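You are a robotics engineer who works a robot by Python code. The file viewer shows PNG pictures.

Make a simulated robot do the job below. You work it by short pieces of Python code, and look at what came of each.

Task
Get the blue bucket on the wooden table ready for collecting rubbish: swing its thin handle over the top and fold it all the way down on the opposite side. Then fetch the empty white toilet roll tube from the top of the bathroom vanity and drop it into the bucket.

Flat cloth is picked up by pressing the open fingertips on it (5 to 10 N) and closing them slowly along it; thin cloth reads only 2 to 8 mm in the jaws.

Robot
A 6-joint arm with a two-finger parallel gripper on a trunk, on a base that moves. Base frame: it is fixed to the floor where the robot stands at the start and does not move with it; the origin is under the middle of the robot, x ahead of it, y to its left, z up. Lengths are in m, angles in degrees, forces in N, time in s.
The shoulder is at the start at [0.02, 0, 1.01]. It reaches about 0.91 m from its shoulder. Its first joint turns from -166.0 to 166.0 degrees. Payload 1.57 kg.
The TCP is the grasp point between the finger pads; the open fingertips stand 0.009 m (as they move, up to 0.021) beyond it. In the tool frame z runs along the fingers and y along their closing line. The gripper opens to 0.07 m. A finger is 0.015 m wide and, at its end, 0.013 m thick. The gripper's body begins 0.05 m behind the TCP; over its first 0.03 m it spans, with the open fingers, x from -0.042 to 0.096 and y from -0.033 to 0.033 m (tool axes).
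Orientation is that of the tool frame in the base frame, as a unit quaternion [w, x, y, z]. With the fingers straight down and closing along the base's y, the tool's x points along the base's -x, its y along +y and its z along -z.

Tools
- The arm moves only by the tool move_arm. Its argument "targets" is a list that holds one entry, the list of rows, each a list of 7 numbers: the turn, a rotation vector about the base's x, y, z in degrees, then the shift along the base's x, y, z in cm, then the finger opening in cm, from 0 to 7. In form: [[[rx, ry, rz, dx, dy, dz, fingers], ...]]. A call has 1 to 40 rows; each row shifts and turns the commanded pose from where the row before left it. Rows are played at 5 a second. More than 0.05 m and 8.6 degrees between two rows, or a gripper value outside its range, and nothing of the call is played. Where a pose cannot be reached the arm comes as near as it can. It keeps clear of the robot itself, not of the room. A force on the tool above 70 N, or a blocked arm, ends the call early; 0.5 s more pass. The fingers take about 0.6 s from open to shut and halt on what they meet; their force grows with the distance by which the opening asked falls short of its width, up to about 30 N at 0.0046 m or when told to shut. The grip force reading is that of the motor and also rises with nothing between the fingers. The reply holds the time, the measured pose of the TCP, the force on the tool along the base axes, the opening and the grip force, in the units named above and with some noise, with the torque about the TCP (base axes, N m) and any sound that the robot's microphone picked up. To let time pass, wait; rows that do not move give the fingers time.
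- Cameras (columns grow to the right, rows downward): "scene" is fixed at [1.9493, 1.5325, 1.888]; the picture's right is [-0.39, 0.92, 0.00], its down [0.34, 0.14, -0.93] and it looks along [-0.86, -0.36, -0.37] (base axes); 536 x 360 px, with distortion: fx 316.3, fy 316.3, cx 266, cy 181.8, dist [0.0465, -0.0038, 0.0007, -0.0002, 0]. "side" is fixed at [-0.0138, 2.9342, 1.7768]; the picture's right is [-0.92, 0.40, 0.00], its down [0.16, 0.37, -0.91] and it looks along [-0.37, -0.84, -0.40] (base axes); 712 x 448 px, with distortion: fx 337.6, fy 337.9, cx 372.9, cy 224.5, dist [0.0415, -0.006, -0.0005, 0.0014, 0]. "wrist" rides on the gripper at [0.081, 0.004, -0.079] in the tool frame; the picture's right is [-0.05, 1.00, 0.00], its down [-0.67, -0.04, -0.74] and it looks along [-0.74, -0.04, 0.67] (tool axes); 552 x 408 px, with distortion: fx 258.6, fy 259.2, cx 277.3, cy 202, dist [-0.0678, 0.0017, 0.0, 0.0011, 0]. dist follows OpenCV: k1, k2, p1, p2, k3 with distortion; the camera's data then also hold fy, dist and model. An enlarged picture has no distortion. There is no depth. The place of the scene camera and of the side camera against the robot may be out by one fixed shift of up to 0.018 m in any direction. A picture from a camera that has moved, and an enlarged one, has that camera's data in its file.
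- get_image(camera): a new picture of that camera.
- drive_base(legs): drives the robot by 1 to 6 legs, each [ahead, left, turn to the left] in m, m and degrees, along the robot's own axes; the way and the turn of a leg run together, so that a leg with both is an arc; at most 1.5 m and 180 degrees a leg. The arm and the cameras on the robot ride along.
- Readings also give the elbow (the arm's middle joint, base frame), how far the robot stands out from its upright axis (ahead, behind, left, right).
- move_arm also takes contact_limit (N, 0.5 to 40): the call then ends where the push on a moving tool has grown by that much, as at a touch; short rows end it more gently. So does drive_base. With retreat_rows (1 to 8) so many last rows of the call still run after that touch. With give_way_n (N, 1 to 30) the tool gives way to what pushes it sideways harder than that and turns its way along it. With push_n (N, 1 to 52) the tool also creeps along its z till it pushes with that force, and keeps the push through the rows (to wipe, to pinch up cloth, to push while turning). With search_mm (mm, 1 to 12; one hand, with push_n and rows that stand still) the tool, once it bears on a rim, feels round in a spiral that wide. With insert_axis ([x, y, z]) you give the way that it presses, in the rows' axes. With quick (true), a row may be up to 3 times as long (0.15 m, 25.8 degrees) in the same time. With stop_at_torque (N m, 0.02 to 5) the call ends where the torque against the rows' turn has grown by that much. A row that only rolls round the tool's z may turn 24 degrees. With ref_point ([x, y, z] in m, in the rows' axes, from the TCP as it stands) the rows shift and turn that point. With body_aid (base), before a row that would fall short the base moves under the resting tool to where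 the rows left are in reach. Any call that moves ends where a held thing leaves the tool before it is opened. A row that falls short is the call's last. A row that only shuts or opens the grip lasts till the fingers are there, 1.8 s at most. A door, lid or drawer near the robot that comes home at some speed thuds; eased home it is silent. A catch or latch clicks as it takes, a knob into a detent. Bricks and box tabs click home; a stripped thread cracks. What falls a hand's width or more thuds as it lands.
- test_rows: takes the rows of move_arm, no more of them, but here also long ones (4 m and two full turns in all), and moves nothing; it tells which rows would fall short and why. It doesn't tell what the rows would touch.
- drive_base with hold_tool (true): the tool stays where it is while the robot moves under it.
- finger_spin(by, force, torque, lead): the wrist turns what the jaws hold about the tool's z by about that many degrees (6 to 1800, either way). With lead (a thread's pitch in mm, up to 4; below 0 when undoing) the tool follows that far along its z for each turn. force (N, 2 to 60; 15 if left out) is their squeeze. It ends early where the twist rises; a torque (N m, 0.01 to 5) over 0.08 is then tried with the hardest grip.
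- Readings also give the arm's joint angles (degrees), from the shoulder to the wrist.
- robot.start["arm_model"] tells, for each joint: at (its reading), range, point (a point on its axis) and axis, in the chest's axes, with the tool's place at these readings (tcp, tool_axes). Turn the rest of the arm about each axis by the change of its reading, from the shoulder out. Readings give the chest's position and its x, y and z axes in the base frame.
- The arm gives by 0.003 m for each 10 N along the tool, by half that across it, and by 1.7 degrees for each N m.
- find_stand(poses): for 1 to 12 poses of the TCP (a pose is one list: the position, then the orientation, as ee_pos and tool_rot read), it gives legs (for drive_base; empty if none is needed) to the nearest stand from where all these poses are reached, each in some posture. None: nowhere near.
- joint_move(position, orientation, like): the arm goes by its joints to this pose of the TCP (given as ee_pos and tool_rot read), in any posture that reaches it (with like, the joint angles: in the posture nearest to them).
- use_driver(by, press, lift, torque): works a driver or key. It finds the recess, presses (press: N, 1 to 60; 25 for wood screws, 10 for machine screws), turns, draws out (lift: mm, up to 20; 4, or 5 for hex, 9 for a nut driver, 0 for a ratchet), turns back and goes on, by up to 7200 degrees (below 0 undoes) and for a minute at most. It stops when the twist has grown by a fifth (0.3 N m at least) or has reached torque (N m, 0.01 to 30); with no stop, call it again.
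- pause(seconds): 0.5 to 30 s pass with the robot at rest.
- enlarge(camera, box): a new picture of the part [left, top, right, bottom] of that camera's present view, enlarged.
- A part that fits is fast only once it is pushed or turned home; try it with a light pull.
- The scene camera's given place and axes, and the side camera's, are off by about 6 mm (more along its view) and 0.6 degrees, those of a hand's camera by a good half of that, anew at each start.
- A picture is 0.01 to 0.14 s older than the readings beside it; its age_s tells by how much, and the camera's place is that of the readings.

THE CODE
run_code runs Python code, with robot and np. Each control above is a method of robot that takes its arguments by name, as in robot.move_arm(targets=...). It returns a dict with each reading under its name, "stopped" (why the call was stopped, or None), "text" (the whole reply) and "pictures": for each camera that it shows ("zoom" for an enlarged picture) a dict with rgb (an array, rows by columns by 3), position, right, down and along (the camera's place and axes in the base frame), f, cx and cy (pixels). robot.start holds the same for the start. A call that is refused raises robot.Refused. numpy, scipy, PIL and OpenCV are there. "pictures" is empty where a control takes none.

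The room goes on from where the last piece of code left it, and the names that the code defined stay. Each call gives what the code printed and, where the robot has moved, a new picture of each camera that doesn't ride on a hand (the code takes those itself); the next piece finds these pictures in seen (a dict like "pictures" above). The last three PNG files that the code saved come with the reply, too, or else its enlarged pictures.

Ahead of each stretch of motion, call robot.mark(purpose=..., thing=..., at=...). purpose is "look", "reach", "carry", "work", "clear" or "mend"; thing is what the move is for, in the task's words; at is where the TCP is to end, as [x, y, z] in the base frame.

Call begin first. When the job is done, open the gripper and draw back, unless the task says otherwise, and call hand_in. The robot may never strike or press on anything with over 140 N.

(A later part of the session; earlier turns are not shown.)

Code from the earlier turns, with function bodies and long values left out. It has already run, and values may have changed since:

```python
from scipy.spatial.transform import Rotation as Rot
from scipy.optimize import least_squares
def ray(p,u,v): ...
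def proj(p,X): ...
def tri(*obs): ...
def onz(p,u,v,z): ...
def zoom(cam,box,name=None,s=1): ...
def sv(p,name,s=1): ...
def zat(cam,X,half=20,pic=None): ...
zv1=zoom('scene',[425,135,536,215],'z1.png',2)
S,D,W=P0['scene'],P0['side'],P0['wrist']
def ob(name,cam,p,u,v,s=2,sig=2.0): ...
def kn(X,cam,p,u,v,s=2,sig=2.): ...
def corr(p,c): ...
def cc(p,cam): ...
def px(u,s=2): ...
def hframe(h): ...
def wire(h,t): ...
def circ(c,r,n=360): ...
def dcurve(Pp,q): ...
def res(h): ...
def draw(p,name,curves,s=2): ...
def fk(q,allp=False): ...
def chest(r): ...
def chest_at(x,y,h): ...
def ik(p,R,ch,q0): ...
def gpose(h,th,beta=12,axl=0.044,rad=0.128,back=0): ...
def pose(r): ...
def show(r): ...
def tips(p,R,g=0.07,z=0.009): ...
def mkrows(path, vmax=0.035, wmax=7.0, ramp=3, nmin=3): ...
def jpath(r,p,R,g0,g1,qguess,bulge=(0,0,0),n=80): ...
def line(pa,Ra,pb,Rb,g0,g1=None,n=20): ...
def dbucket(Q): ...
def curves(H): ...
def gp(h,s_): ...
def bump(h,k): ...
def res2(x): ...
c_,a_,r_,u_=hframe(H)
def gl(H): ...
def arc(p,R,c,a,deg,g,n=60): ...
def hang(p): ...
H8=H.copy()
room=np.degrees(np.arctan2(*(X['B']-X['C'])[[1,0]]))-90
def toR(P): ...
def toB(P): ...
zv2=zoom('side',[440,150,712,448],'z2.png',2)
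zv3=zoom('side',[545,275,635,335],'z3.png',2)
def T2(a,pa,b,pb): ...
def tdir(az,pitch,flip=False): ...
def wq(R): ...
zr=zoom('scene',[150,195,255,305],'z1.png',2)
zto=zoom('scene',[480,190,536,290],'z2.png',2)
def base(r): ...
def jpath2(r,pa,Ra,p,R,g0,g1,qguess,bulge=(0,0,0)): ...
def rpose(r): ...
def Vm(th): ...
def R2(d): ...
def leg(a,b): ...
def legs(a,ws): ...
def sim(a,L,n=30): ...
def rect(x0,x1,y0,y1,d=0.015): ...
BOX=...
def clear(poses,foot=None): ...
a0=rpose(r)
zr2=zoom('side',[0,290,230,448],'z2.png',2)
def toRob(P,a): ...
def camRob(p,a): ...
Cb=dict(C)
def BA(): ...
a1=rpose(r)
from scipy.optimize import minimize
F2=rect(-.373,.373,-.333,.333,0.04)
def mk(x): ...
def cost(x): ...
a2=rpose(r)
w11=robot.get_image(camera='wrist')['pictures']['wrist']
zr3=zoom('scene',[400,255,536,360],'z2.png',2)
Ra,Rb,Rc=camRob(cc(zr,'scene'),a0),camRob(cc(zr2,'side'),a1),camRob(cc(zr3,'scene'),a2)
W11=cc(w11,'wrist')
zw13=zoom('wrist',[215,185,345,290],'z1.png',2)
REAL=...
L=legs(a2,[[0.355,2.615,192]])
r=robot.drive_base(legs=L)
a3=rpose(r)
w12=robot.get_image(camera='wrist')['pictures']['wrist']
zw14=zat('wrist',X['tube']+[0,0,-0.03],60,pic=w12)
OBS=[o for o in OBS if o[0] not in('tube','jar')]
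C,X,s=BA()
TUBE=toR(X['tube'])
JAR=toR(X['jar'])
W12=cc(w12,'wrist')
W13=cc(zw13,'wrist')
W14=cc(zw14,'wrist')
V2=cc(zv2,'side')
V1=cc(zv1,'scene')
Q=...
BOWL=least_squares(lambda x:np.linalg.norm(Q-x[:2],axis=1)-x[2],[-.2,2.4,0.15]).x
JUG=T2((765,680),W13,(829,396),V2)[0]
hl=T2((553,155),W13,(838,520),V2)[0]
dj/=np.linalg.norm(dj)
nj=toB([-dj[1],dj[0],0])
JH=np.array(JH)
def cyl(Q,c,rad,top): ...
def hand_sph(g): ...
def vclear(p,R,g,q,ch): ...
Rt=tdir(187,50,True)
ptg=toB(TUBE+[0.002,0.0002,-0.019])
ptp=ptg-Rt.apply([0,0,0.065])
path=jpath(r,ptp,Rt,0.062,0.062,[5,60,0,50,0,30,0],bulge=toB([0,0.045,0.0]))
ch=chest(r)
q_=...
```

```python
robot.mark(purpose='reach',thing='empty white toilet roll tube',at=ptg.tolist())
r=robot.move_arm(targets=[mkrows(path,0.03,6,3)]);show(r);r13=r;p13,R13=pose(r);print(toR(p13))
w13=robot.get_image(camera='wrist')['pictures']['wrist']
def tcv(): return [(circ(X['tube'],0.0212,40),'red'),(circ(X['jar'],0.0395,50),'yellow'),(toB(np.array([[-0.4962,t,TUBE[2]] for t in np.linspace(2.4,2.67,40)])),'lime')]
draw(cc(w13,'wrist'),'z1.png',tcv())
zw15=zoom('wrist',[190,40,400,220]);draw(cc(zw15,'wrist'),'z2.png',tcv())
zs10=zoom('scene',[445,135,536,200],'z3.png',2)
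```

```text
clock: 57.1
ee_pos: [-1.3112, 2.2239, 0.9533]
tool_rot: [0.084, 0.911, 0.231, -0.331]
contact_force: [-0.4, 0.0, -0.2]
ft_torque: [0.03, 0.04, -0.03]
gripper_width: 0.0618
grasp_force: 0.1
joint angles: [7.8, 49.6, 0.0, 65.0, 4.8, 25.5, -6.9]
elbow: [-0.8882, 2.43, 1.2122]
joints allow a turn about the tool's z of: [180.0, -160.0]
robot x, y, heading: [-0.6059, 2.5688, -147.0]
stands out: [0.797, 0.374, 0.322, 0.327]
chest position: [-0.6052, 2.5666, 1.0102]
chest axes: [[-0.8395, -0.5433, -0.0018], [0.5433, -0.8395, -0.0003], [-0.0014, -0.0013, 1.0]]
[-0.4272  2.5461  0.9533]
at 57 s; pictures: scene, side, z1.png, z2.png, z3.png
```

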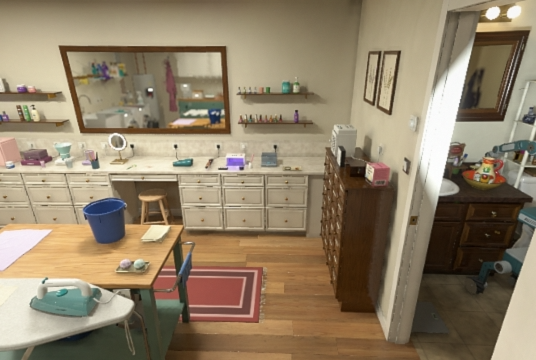

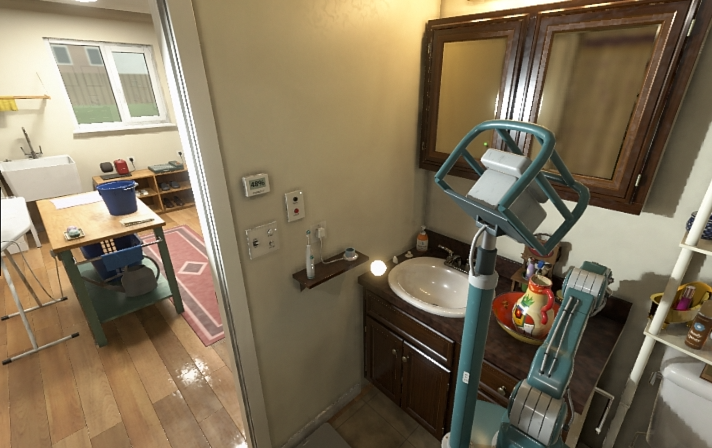

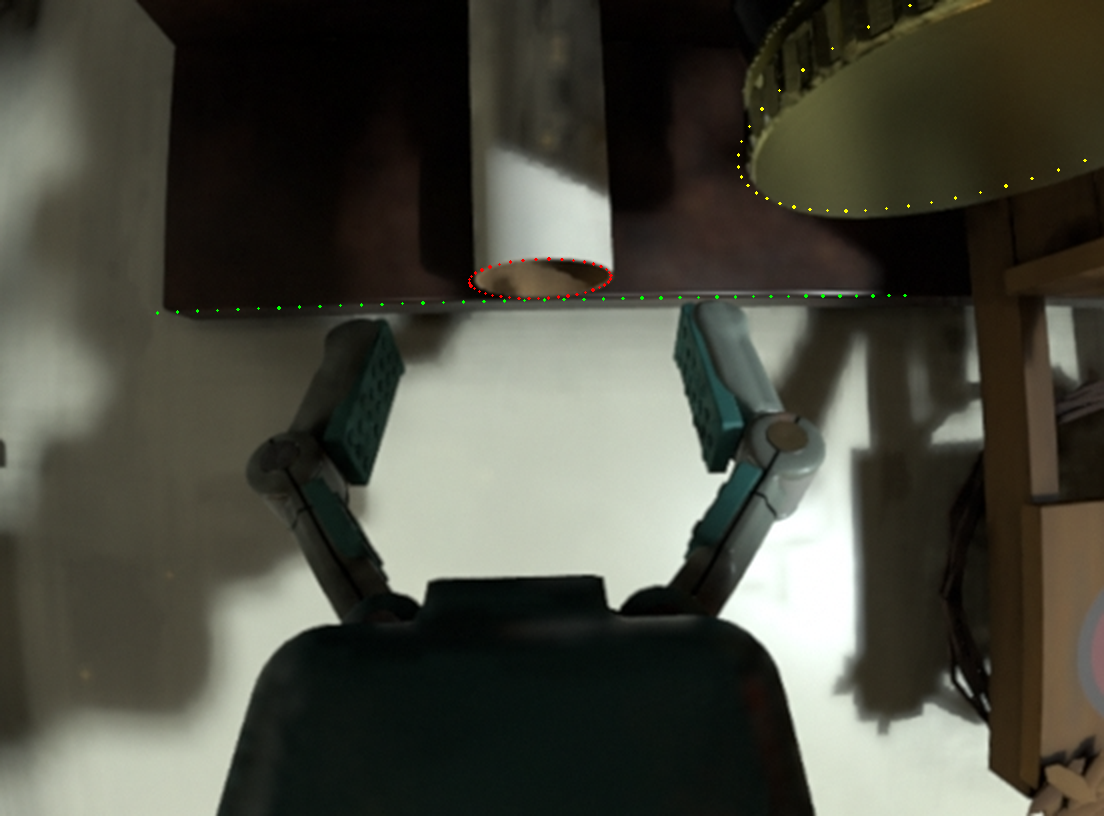

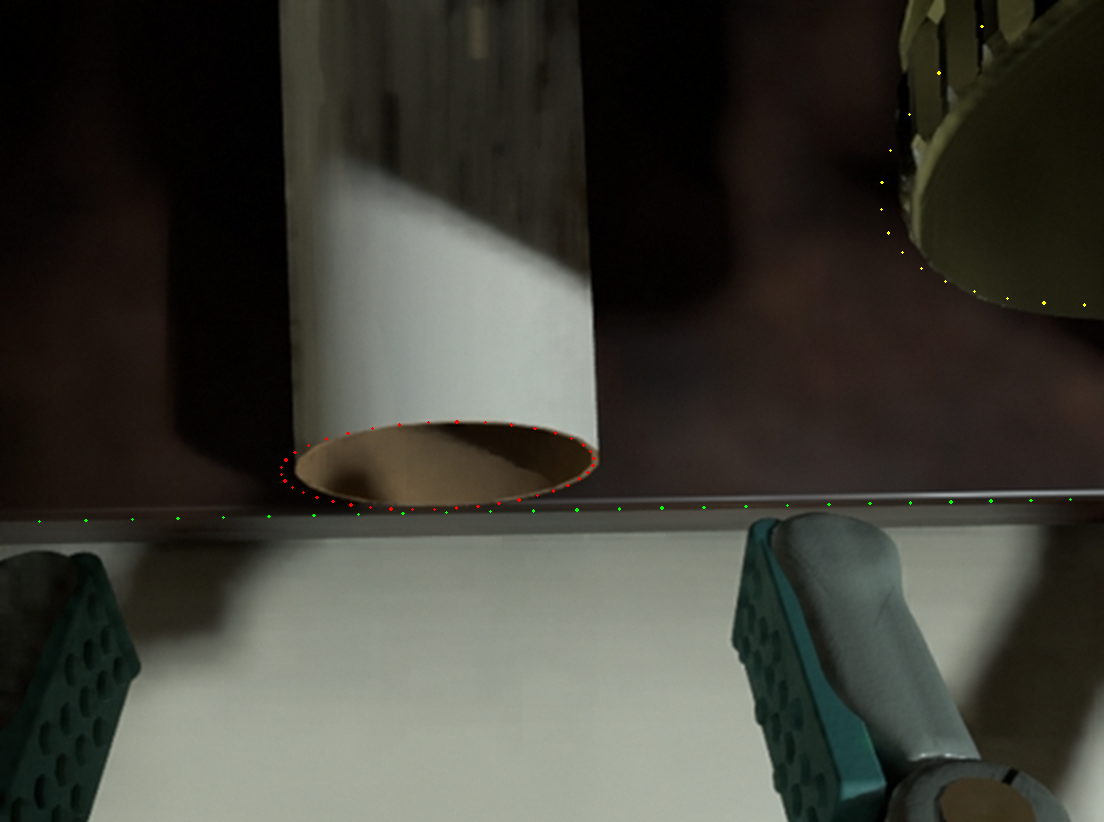

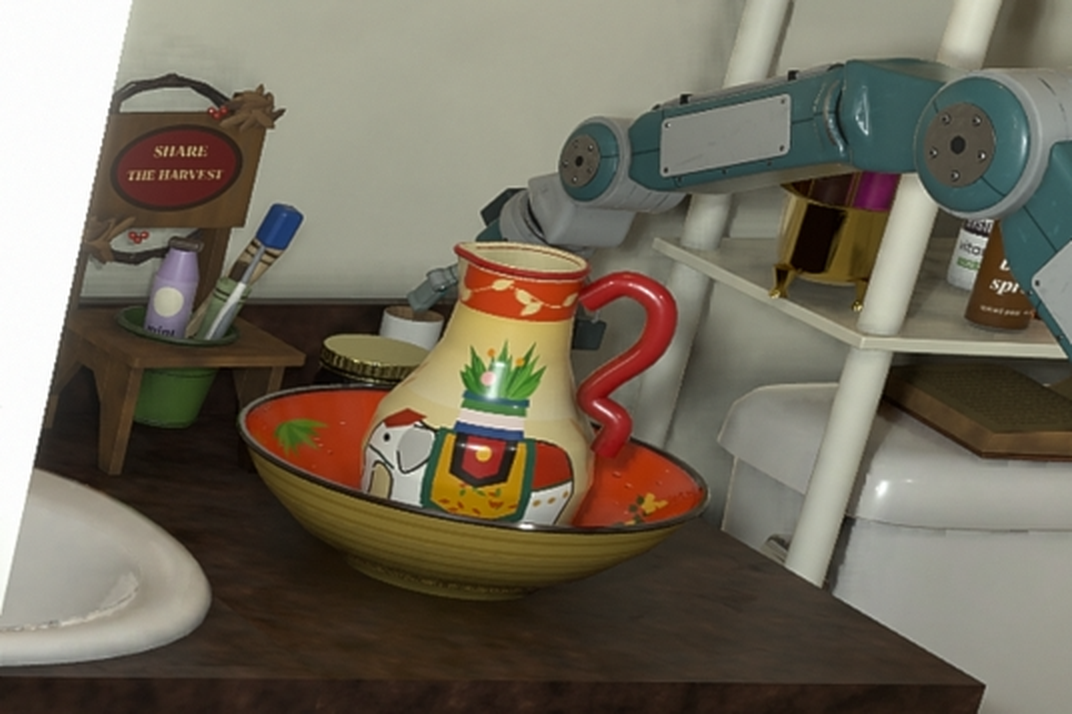

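```python
W15=cc(zw15,'wrist');Wf=cc(w13,'wrist')
e14=[(461,519),(622,523),(542,482),(542,559),(485,492),(600,496),(485,547),(598,550)]
e15=[(294,470),(599,461),(450,421),(445,506),(350,433),(550,431),(345,499),(550,493)]
def fr(x,sets):
    c=circ(toB(x[:3]),x[3],200);return [dcurve(proj(p,c),px(u)) for p,L in sets for u in L]
f=least_squares(fr,[*TUBE,0.021],args=([(W14,e14),(W15,e15)],),x_scale=0.01);print(f.x,np.round(f.fun,1))
print(T2((542,521),W14,(446,464),W15))
for p,a,b in[(W14,(461,519),(622,523)),(W15,(294,470),(599,461)),(W13,(339,561),(438,562)),(cc(zv3,'side'),(663,262),(834,302))]:
    o,d1=ray(p,*px(a));_,d2=ray(p,*px(b));an=np.arccos(d1@d2);dm=(d1+d2)/np.linalg.norm(d1+d2)
    print(toR(o),[toR(o+dm*Dm/2/np.sin(an/2)) for Dm in(0.041,0.042,0.043)])
j14=[(689,355),(1015,355),(852,265),(852,444),(740,290),(965,290),(740,421),(965,419)]
j15=[(752,170),(780,205),(850,219),(950,210),(1050,188),(790,105),(870,55),(960,15)]
f2=least_squares(fr,[*JAR,0.039],args=([(W14,j14),(Wf,j15)],),x_scale=0.01);print(f2.x,np.round(f2.fun,1))
```

```text
[-0.4755  2.5402  0.9196  0.0211] [ 2.1 -1.8 -0.4 -0.3  0.2 -1.   1.3 -0.9 -1.4  1.4  0.4 -0.5  0.7 -0.4 -0.7  0.9]
(array([-0.4766,  2.5405,  0.9186]), np.float64(0.0007))
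[0.0727 2.5456 1.228 ] [array([-0.4598,  2.5413,  0.9283]), array([-0.4728,  2.5412,  0.921 ]), array([-0.4858,  2.5411,  0.9137])]
[-0.3194  2.5526  0.9631] [array([-0.4713,  2.5402,  0.9201]), array([-0.475 ,  2.5399,  0.9191]), array([-0.4787,  2.5396,  0.918 ])]
[0.3657 2.4872 1.2288] [array([-0.4333,  2.5383,  0.9345]), array([-0.4528,  2.5395,  0.9273]), array([-0.4723,  2.5408,  0.9202])]
[1.0472 2.7429 1.7722] [array([-0.44  ,  2.5455,  0.9383]), array([-0.4762,  2.5407,  0.9179]), array([-0.5125,  2.5359,  0.8976])]
[-0.3923  2.4704  0.9179  0.0385] [ 1.2  0.4  0.9 -0.4  1.7 -0.1 -0.2  0.6  0.4 -1.5 -0.5 -0.6 -0.2  2.  -1.1 -2.9]
at 57 s; pictures: none, as the robot has not moved
```

```python
TUBE=f.x[:3].copy();ptg=toB([-0.472,2.5406,0.9005])
robot.mark(purpose='reach',thing='empty white toilet roll tube',at=ptg.tolist())
r=robot.move_arm(targets=[mkrows(line(p13,R13,ptg,Rt,0.060,0.056),0.014,5,2)]);show(r);p14,R14=pose(r);print(toR(p14))
w14=robot.get_image(camera='wrist')['pictures']['wrist'];sv(w14,'z1.png',2)
assert r['stopped'] is None and np.linalg.norm(p14-ptg)<0.003 and np.linalg.norm(r['contact_force'])<4
r=robot.move_arm(targets=[[[0,0,0,0,0,0,4.0],[0,0,0,0,0,0,4.0]]]);show(r);r15=r
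w15=robot.get_image(camera='wrist')['pictures']['wrist'];sv(w15,'z2.png',2)
```

```text
clock: 58.7
ee_pos: [-1.3514, 2.2044, 0.9008]
tool_rot: [0.082, 0.913, 0.227, -0.33]
contact_force: [-0.6, 0.7, -1.4]
ft_torque: [-0.01, 0.0, 0.02]
gripper_width: 0.056
grasp_force: 0.1
joint angles: [7.5, 63.0, 0.0, 47.8, 3.1, 29.5, -4.7]
elbow: [-0.9251, 2.4131, 1.1412]
joints allow a turn about the tool's z of: [170.0, -170.0]
robot x, y, heading: [-0.6059, 2.5688, -147.0]
stands out: [0.844, 0.374, 0.322, 0.327]
chest position: [-0.6053, 2.5666, 1.0102]
chest axes: [[-0.8395, -0.5433, -0.002], [0.5433, -0.8395, -0.0003], [-0.0015, -0.0013, 1.0]]
[-0.4718  2.5423  0.9008]
clock: 59.5
ee_pos: [-1.3505, 2.2039, 0.9011]
tool_rot: [0.082, 0.911, 0.226, -0.334]
contact_force: [0.4, 0.0, 2.5]
mean force: [0.08, -0.18, 0.86]
ft_torque: [-0.08, -0.04, 0.01]
gripper_width: 0.0413
grasp_force: 7.4
joint angles: [7.5, 62.6, 0.0, 48.5, 3.3, 28.6, -4.8]
elbow: [-0.9281, 2.4124, 1.1423]
joints allow a turn about the tool's z of: [170.0, -170.0]
robot x, y, heading: [-0.6059, 2.5688, -147.0]
stands out: [0.846, 0.374, 0.322, 0.327]
chest position: [-0.6052, 2.5666, 1.0102]
chest axes: [[-0.8395, -0.5433, -0.0018], [0.5433, -0.8395, -0.0003], [-0.0013, -0.0013, 1.0]]
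at 60 s; pictures: scene, side, z1.png, z2.png
```

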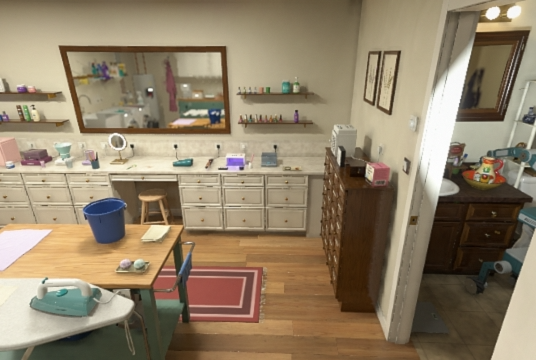

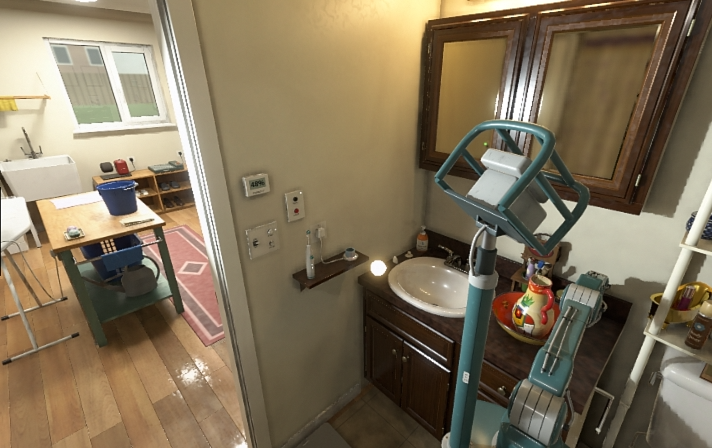

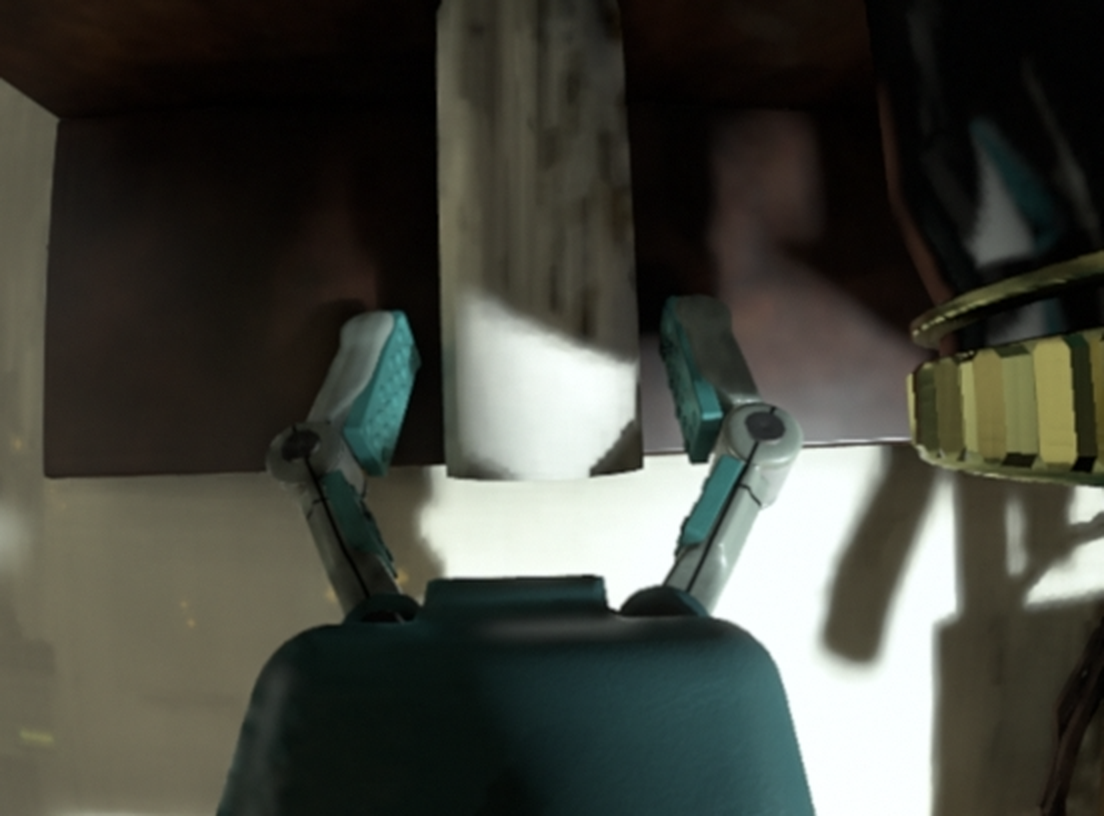

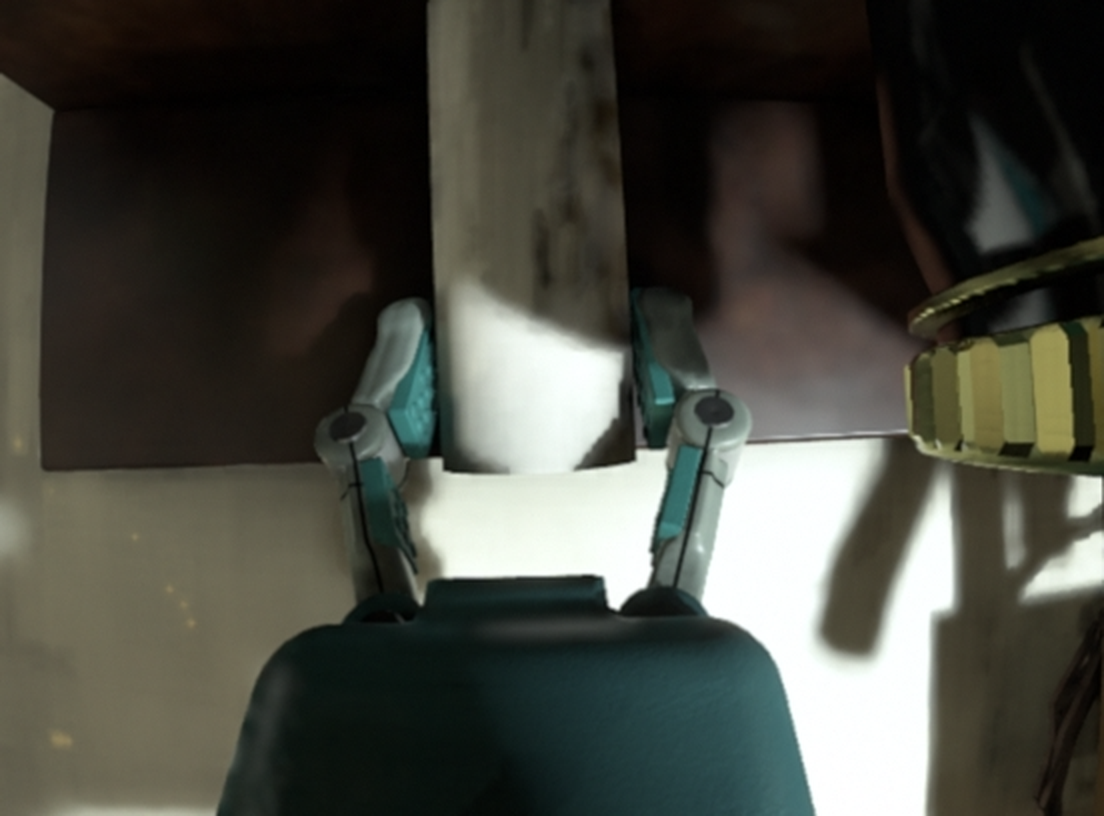

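```python
p15,R15=pose(r)
TS=np.array([np.r_[R15.inv().apply(toB(TUBE+[0,0.001,-dz])-p15),0.027] for dz in(0.015,0.04,0.065,0.085)])
_hs=hand_sph
def hand_sph(g): return np.r_[_hs(g),TS]
b,h=base(r)
ptv=b+Rot.from_euler('z',h,degrees=True).apply([0.38,-0.03,1.19]);Rtv=tdir(h-room-4.5,72,True)
pl=p15+toB([0.012,0.004,0.04])
path=line(p15,R15,pl,R15,0.04,n=10)+jpath2(r,pl,R15,ptv,Rtv,0.04,0.04,[0,0,0,100,0,70,0])[1:]
n=len(path);path=[(p+toB([0,0.035,0.015])*np.sin(np.pi*max(0,i-5)/(n-6)),R,g) for i,(p,R,g) in enumerate(path)]
q_=r['joint angles'];ch=chest(r)
for a in path[::6]+[path[-1]]:
    q_,e=ik(a[0],a[1],ch,q_);print(toR(a[0]),np.round(q_),round(e,1),vclear(*a,q_,ch))
rows=mkrows(path,0.03,6,4);print(len(rows),robot.test_rows(targets=[rows])['text'])
```

```text
[-0.4711  2.5415  0.9011] [ 8. 60.  0. 53.  4. 26. -5.] 0.0 {'jug': 0.047, 'jh': 0.047, 'bowl': 0.046, 'jar': 0.019, 'shelf': 0.107, 'wall': -0.003, 'cab': 0.155}
[-0.4631  2.5455  0.9283] [ 8. 56.  0. 56.  4. 27. -6.] 0.0 {'jug': 0.057, 'jh': 0.06, 'bowl': 0.048, 'jar': 0.031, 'shelf': 0.103, 'wall': 0.005, 'cab': 0.131}
[-0.4492  2.554   0.962 ] [ 9. 51.  0. 59.  5. 30. -7.] 0.0 {'jug': 0.075, 'jh': 0.081, 'bowl': 0.064, 'jar': 0.033, 'shelf': 0.095, 'wall': 0.019, 'cab': 0.102}
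[-0.4271  2.5603  0.9978] [ 9. 46.  0. 63.  5. 33. -8.] 0.0 {'jug': 0.097, 'jh': 0.105, 'bowl': 0.091, 'jar': 0.03, 'shelf': 0.088, 'wall': 0.041, 'cab': 0.08}
[-0.4021  2.5663  1.0314] [10. 40.  0. 67.  5. 36. -8.] 0.0 {'jug': 0.12, 'jh': 0.128, 'bowl': 0.106, 'jar': 0.048, 'shelf': 0.082, 'wall': 0.066, 'cab': 0.072}
[-0.3745  2.5715  1.0625] [10. 34.  0. 71.  5. 40. -8.] 0.0 {'jug': 0.113, 'jh': 0.134, 'bowl': 0.105, 'jar': 0.077, 'shelf': 0.077, 'wall': 0.094, 'cab': 0.081}
[-0.3444  2.5758  1.0907] [10. 29.  0. 75.  5. 43. -9.] 0.0 {'jug': 0.112, 'jh': 0.126, 'bowl': 0.112, 'jar': 0.109, 'shelf': 0.073, 'wall': 0.124, 'cab': 0.09}
[-0.3122  2.5789  1.1158] [10. 24.  0. 79.  5. 46. -8.] 0.0 {'jug': 0.121, 'jh': 0.127, 'bowl': 0.125, 'jar': 0.142, 'shelf': 0.074, 'wall': 0.156, 'cab': 0.099}
[-0.278   2.5808  1.1374] [11. 18.  0. 83.  5. 49. -8.] 0.0 {'jug': 0.113, 'jh': 0.134, 'bowl': 0.139, 'jar': 0.176, 'shelf': 0.084, 'wall': 0.19, 'cab': 0.117}
[-0.2423  2.5812  1.1555] [10. 13.  0. 87.  4. 52. -8.] 0.0 {'jug': 0.098, 'jh': 0.116, 'bowl': 0.155, 'jar': 0.21, 'shelf': 0.101, 'wall': 0.226, 'cab': 0.145}
[-0.2051  2.5804  1.1699] [10.  8.  0. 91.  4. 55. -7.] 0.0 {'jug': 0.091, 'jh': 0.097, 'bowl': 0.168, 'jar': 0.243, 'shelf': 0.124, 'wall': 0.263, 'cab': 0.178}
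[-0.167   2.5785  1.1807] [10.  2.  0. 95.  3. 58. -6.] 0.0 {'jug': 0.092, 'jh': 0.085, 'bowl': 0.179, 'jar': 0.276, 'shelf': 0.145, 'wall': 0.301, 'cab': 0.211}
[-0.1281  2.5756  1.1879] [  9.  -3.   0. 100.   2.  60.  -5.] 0.0 {'jug': 0.102, 'jh': 0.082, 'bowl': 0.188, 'jar': 0.309, 'shelf': 0.168, 'wall': 0.34, 'cab': 0.246}
[-0.0887  2.5721  1.1915] [  8.  -8.   0. 104.   2.  63.  -4.] 0.0 {'jug': 0.118, 'jh': 0.091, 'bowl': 0.194, 'jar': 0.342, 'shelf': 0.196, 'wall': 0.379, 'cab': 0.284}
[-0.0493  2.5682  1.1917] [  6. -14.   0. 109.   1.  65.  -2.] 0.0 {'jug': 0.139, 'jh': 0.109, 'bowl': 0.2, 'jar': 0.374, 'shelf': 0.227, 'wall': 0.418, 'cab': 0.323}
[-0.0231  2.5657  1.19  ] [  5. -17.   0. 112.   0.  67.  -1.] 0.0 {'jug': 0.156, 'jh': 0.125, 'bowl': 0.205, 'jar': 0.396, 'shelf': 0.249, 'wall': 0.444, 'cab': 0.349}
23 every row is in reach
at 60 s; pictures: scene, side
```

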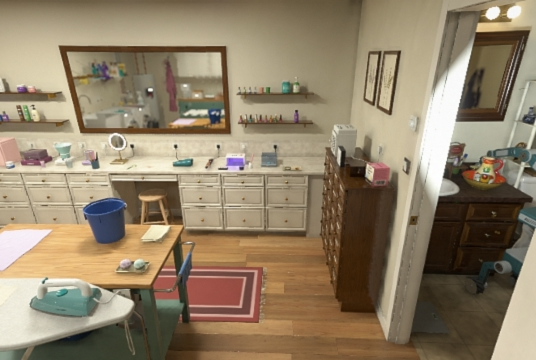

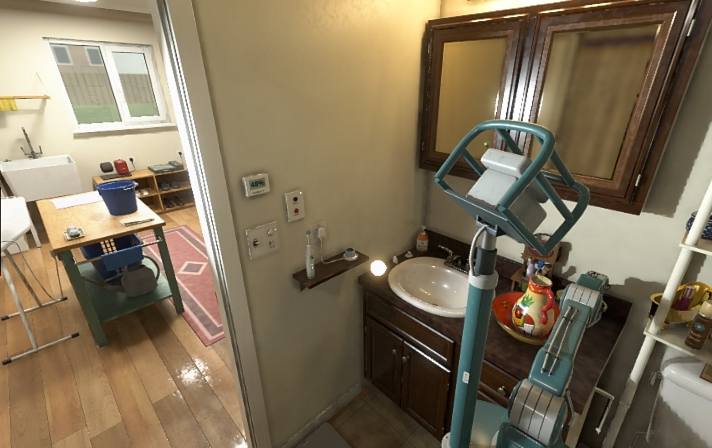

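```python
robot.mark(purpose='carry',thing='empty white toilet roll tube',at=ptv.tolist())
r=robot.move_arm(targets=[rows]);show(r);r16=r
w16=robot.get_image(camera='wrist')['pictures']['wrist'];draw(cc(w16,'wrist'),'z1.png',tcv()+[(circ(toB([BOWL[0],BOWL[1],0.907]),BOWL[2],60),'cyan')])
BK=toR(c_)+[-0.003,0,0];print(BK)
```

```text
clock: 65.1
ee_pos: [-0.9396, 2.3879, 1.1898]
tool_rot: [0.04, 0.957, 0.244, -0.152]
contact_force: [-0.6, -0.1, -1.3]
ft_torque: [-0.01, -0.02, 0.01]
gripper_width: 0.0413
grasp_force: 7.7
joint angles: [5.4, -14.9, 0.0, 110.6, 0.6, 66.3, -1.1]
elbow: [-0.5705, 2.584, 1.3706]
joints allow a turn about the tool's z of: [170.0, -170.0]
robot x, y, heading: [-0.6059, 2.5688, -147.0]
stands out: [0.404, 0.374, 0.322, 0.327]
chest position: [-0.6035, 2.5672, 1.0094]
chest axes: [[-0.8395, -0.5433, -0.0005], [0.5433, -0.8395, -0.0006], [-0.0001, -0.0008, 1.0]]
[ 0.6571 -0.3409  0.999 ]
at 65 s; pictures: scene, side, z1.png
```

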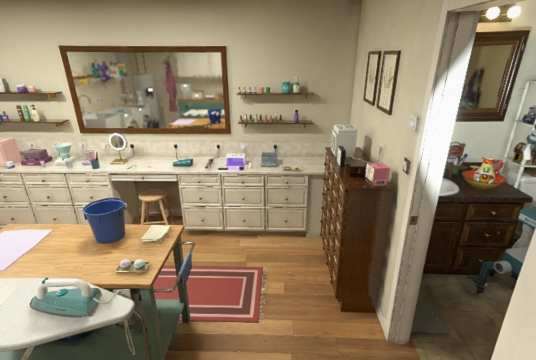

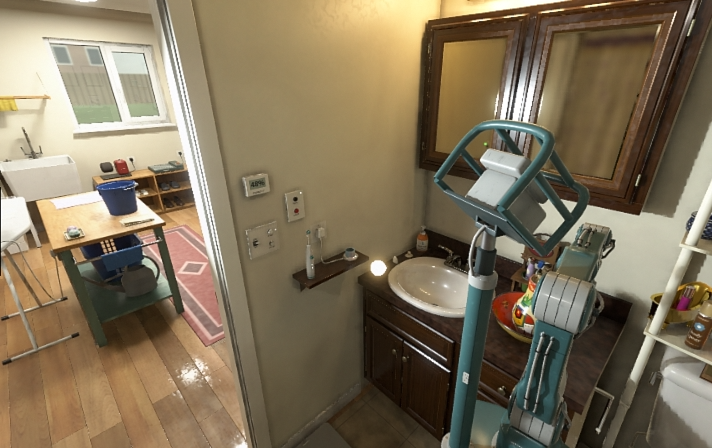

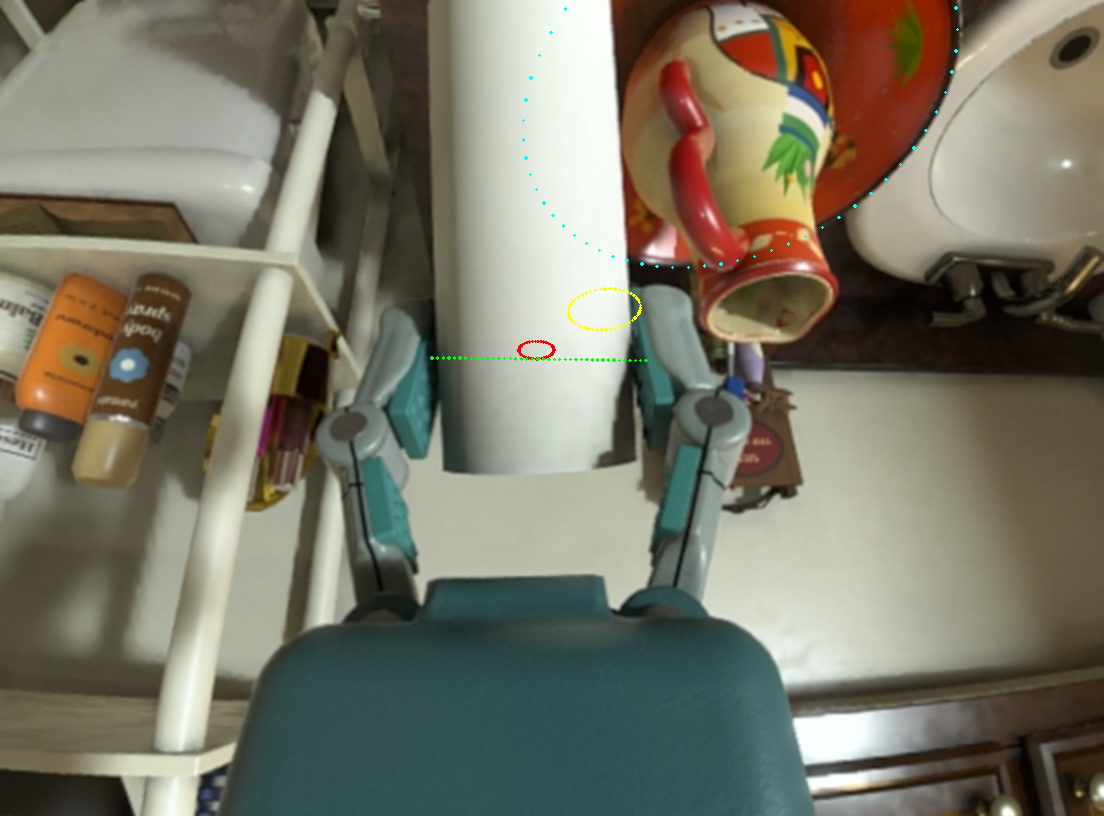

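```python
a3=rpose(r);a3[2]%=360
BOX['bar']=(0.54,1.06,0,0.18)
w0=np.array([0.64,2.52,190])
def mk(x): return [[x[0],x[1],x[2]*100],[x[3],x[4],x[5]*100],[1.14,1.2,270]]
def cost(x):
    L=legs(w0,mk(x));c=clear(sim(w0,L,14),F2);c['mat']+=0.07
    return sum(np.exp(-v/0.025) for v in c.values())+0.3*sum(np.hypot(l[0],l[1])+abs(l[2])/200 for l in L)
o=minimize(cost,[0.85,2.35,2.3,1.1,2.1,2.68],method='Nelder-Mead',options=dict(maxfev=600))
wsA=[w0.tolist()]+mk(o.x);L=legs(a3,wsA);print(np.round(wsA,3),np.round(L,2),clear(sim(a3,L)),clear(sim(a3,L),REAL))
w1=np.array([1.14,1.2,270])
def mk2(x): return [[x[0],x[1],x[2]*100],[x[3],x[4],x[5]*100],[0.13,0.04,272]]
def cost2(x):
    L=legs(w1,mk2(x));c=clear(sim(w1,L,14),F2)
    return sum(np.exp(-v/0.025) for v in c.values())+1.0*sum(np.hypot(l[0],l[1])+abs(l[2])/200 for l in L)
o=minimize(cost2,[1.05,0.95,2.7,0.2,0.55,2.7],method='Nelder-Mead',options=dict(maxfev=600))
wsB=mk2(o.x);L=legs(w1,wsB);print(np.round(wsB,3),np.round(L,2),clear(sim(w1,L)),clear(sim(w1,L),REAL))
```

```text
[[  0.64    2.52  190.   ]
 [  0.779   2.528 215.718]
 [  1.108   2.328 271.706]
 [  1.14    1.2   270.   ]] [[-0.26  0.15 -2.  ]
 [-0.13  0.05 25.72]
 [ 0.03  0.4  55.99]
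 [ 1.13  0.01 -1.71]] {'table': 0.743, 'bar': 0.647, 'board': 0.627, 'chest': 0.371, 'wallL': 0.098, 'wallR': 0.112, 'scale': 0.079, 'van': -0.044, 'mat': 0.011, 'mop': 0.068, 'cab': 0.133, 'toilet': -0.067} {'table': 0.781, 'bar': 0.685, 'board': 0.665, 'chest': 0.437, 'wallL': 0.164, 'wallR': 0.178, 'scale': 0.14, 'van': 0.03, 'mat': 0.078, 'mop': 0.109, 'cab': 0.206, 'toilet': -0.004}
[[  1.091   0.795 272.705]
 [  0.181   0.625 265.579]
 [  0.13    0.04  272.   ]] [[ 0.4  -0.06  2.71]
 [ 0.18 -0.91 -7.13]
 [ 0.59 -0.04  6.42]] {'table': 0.026, 'bar': 0.058, 'board': 0.157, 'chest': 0.067, 'wallL': 0.092, 'wallR': 0.112, 'scale': 0.219, 'van': 0.6, 'mat': 0.407, 'mop': 1.207, 'cab': 1.577, 'toilet': 1.41} {'table': 0.092, 'bar': 0.108, 'board': 0.209, 'chest': 0.115, 'wallL': 0.164, 'wallR': 0.178, 'scale': 0.294, 'van': 0.649, 'mat': 0.45, 'mop': 1.245, 'cab': 1.615, 'toilet': 1.474}
at 65 s; pictures: none, as the robot has not moved
```

```python
robot.mark(purpose='carry',thing='empty white toilet roll tube',at=toB([BK[0],BK[1],0.98]).tolist())
r=robot.drive_base(legs=legs(a3,[[0.64,2.52,190],[0.80,2.51,217],[1.115,2.30,271]]));show(r);a4=rpose(r);a4[2]%=360;print(a4)
assert r['stopped'] is None and r['grasp_force']>3 and np.linalg.norm(a4[:2]-[1.115,2.30])<0.05
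L=legs(a4,[[1.135,1.0,270]]);c=clear(sim(a4,L));print(c);assert c['wallL']>0.06 and c['wallR']>0.06
r=robot.drive_base(legs=L);show(r);a5=rpose(r);a5[2]%=360;print(a5)
w17=robot.get_image(camera='wrist')['pictures']['wrist'];sv(w17,'z1.png',2)
```

```text
clock: 71.1
ee_pos: [0.3337, 2.1772, 1.1892]
tool_rot: [0.125, 0.585, 0.797, -0.09]
contact_force: [0.4, -0.2, -0.6]
ft_torque: [-0.01, -0.03, 0.0]
gripper_width: 0.0413
grasp_force: 7.1
joint angles: [5.7, -14.7, 0.0, 110.4, 0.6, 66.5, -1.4]
elbow: [0.2126, 2.5779, 1.3687]
robot x, y, heading: [0.22, 2.5408, -67.9]
stands out: [0.404, 0.372, 0.336, 0.335]
chest position: [0.2221, 2.545, 1.0089]
chest axes: [[0.3749, -0.9271, -0.0005], [0.9271, 0.3749, -0.001], [0.0011, -0.0001, 1.0]]
[  1.1158   2.2932 271.1024]
{'table': 0.543, 'bar': 0.447, 'board': 0.427, 'chest': 0.369, 'wallL': 0.097, 'wallR': 0.118, 'scale': 0.191, 'van': 0.758, 'mat': 0.013, 'mop': 0.107, 'cab': 0.487, 'toilet': 0.623}
clock: 77.4
ee_pos: [0.7943, 0.9726, 1.1892]
tool_rot: [0.123, 0.597, 0.787, -0.092]
contact_force: [0.1, 0.3, 0.8]
ft_torque: [0.02, -0.01, -0.01]
gripper_width: 0.0413
grasp_force: 7.4
joint angles: [5.3, -14.7, 0.0, 110.5, 0.4, 66.5, -1.0]
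elbow: [0.683, 1.3807, 1.3692]
robot x, y, heading: [0.6923, 1.3441, -69.9]
stands out: [0.405, 0.366, 0.336, 0.336]
chest position: [0.6922, 1.3424, 1.0087]
chest axes: [[0.343, -0.9394, -0.0008], [0.9394, 0.343, -0.0006], [0.0009, -0.0005, 1.0]]
[  1.128    1.0068 269.1024]
at 77 s; pictures: scene, side, z1.png
```

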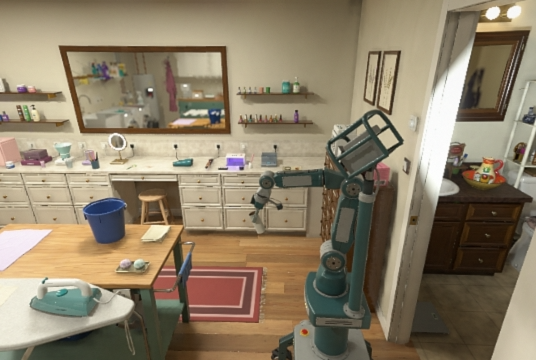

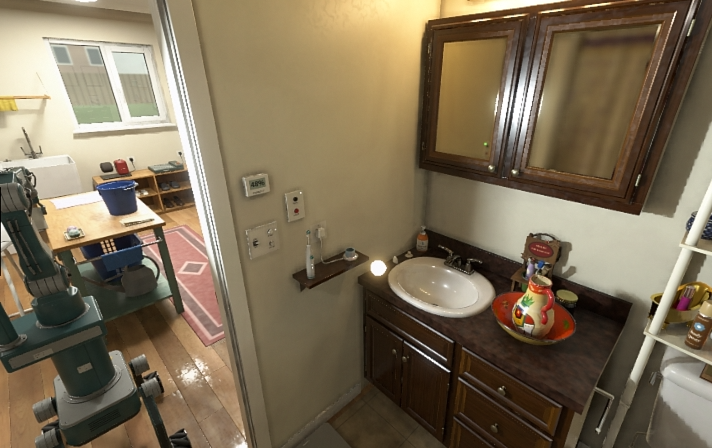

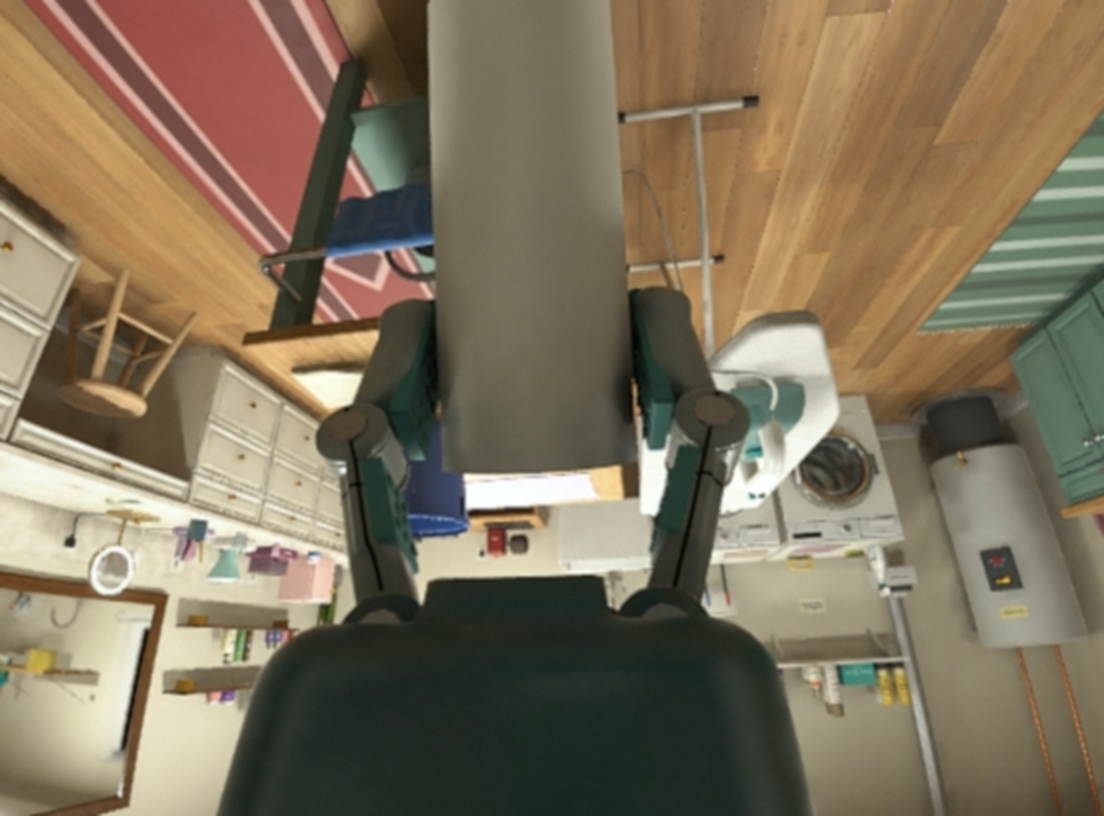

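```python
L=legs(a5,[[0.85,0.69,270],[0.19,0.61,270],[0.135,0.07,270]]);print(clear(sim(a5,L)),clear(sim(a5,L),REAL))
robot.mark(purpose='carry',thing='empty white toilet roll tube',at=toB([BK[0],BK[1],0.96]).tolist())
r=robot.drive_base(legs=L);show(r);a6=rpose(r);print(a6)
p18,R18=pose(r)
zs11=zoom('scene',[60,125,200,250]);draw(corr(zs11,Cb['scene']),'z1.png',curves(H8)+[(tips(p18,R18,0.042,0.0175),'cyan')])
zd11=zoom('side',[80,120,200,220]);draw(corr(zd11,Cb['side']),'z2.png',curves(H8)+[(tips(p18,R18,0.042,0.0175),'cyan')])
```

```text
{'table': -0.004, 'bar': 0.025, 'board': 0.112, 'chest': 0.107, 'wallL': 0.144, 'wallR': 0.131, 'scale': 0.326, 'van': 0.633, 'mat': 0.605, 'mop': 1.4, 'cab': 1.765, 'toilet': 1.578} {'table': 0.064, 'bar': 0.095, 'board': 0.159, 'chest': 0.153, 'wallL': 0.218, 'wallR': 0.207, 'scale': 0.398, 'van': 0.679, 'mat': 0.646, 'mop': 1.441, 'cab': 1.804, 'toilet': 1.64}
clock: 86.1
ee_pos: [0.2103, -0.2548, 1.1916]
tool_rot: [0.124, 0.592, 0.791, -0.091]
contact_force: [-0.2, -0.1, -0.3]
ft_torque: [0.03, 0.02, -0.01]
gripper_width: 0.0413
grasp_force: 7.5
joint angles: [5.3, -14.7, 0.0, 110.9, 0.4, 66.1, -1.0]
elbow: [0.0963, 0.1469, 1.3708]
robot x, y, heading: [0.1035, 0.1145, -69.2]
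stands out: [0.404, 0.374, 0.333, 0.323]
chest position: [0.1039, 0.1117, 1.0144]
chest axes: [[0.3547, -0.935, -0.0005], [0.935, 0.3547, -0.0005], [0.0007, -0.0003, 1.0]]
[  0.1377   0.0698 -90.1976]
at 86 s; pictures: scene, side, z1.png, z2.png
```

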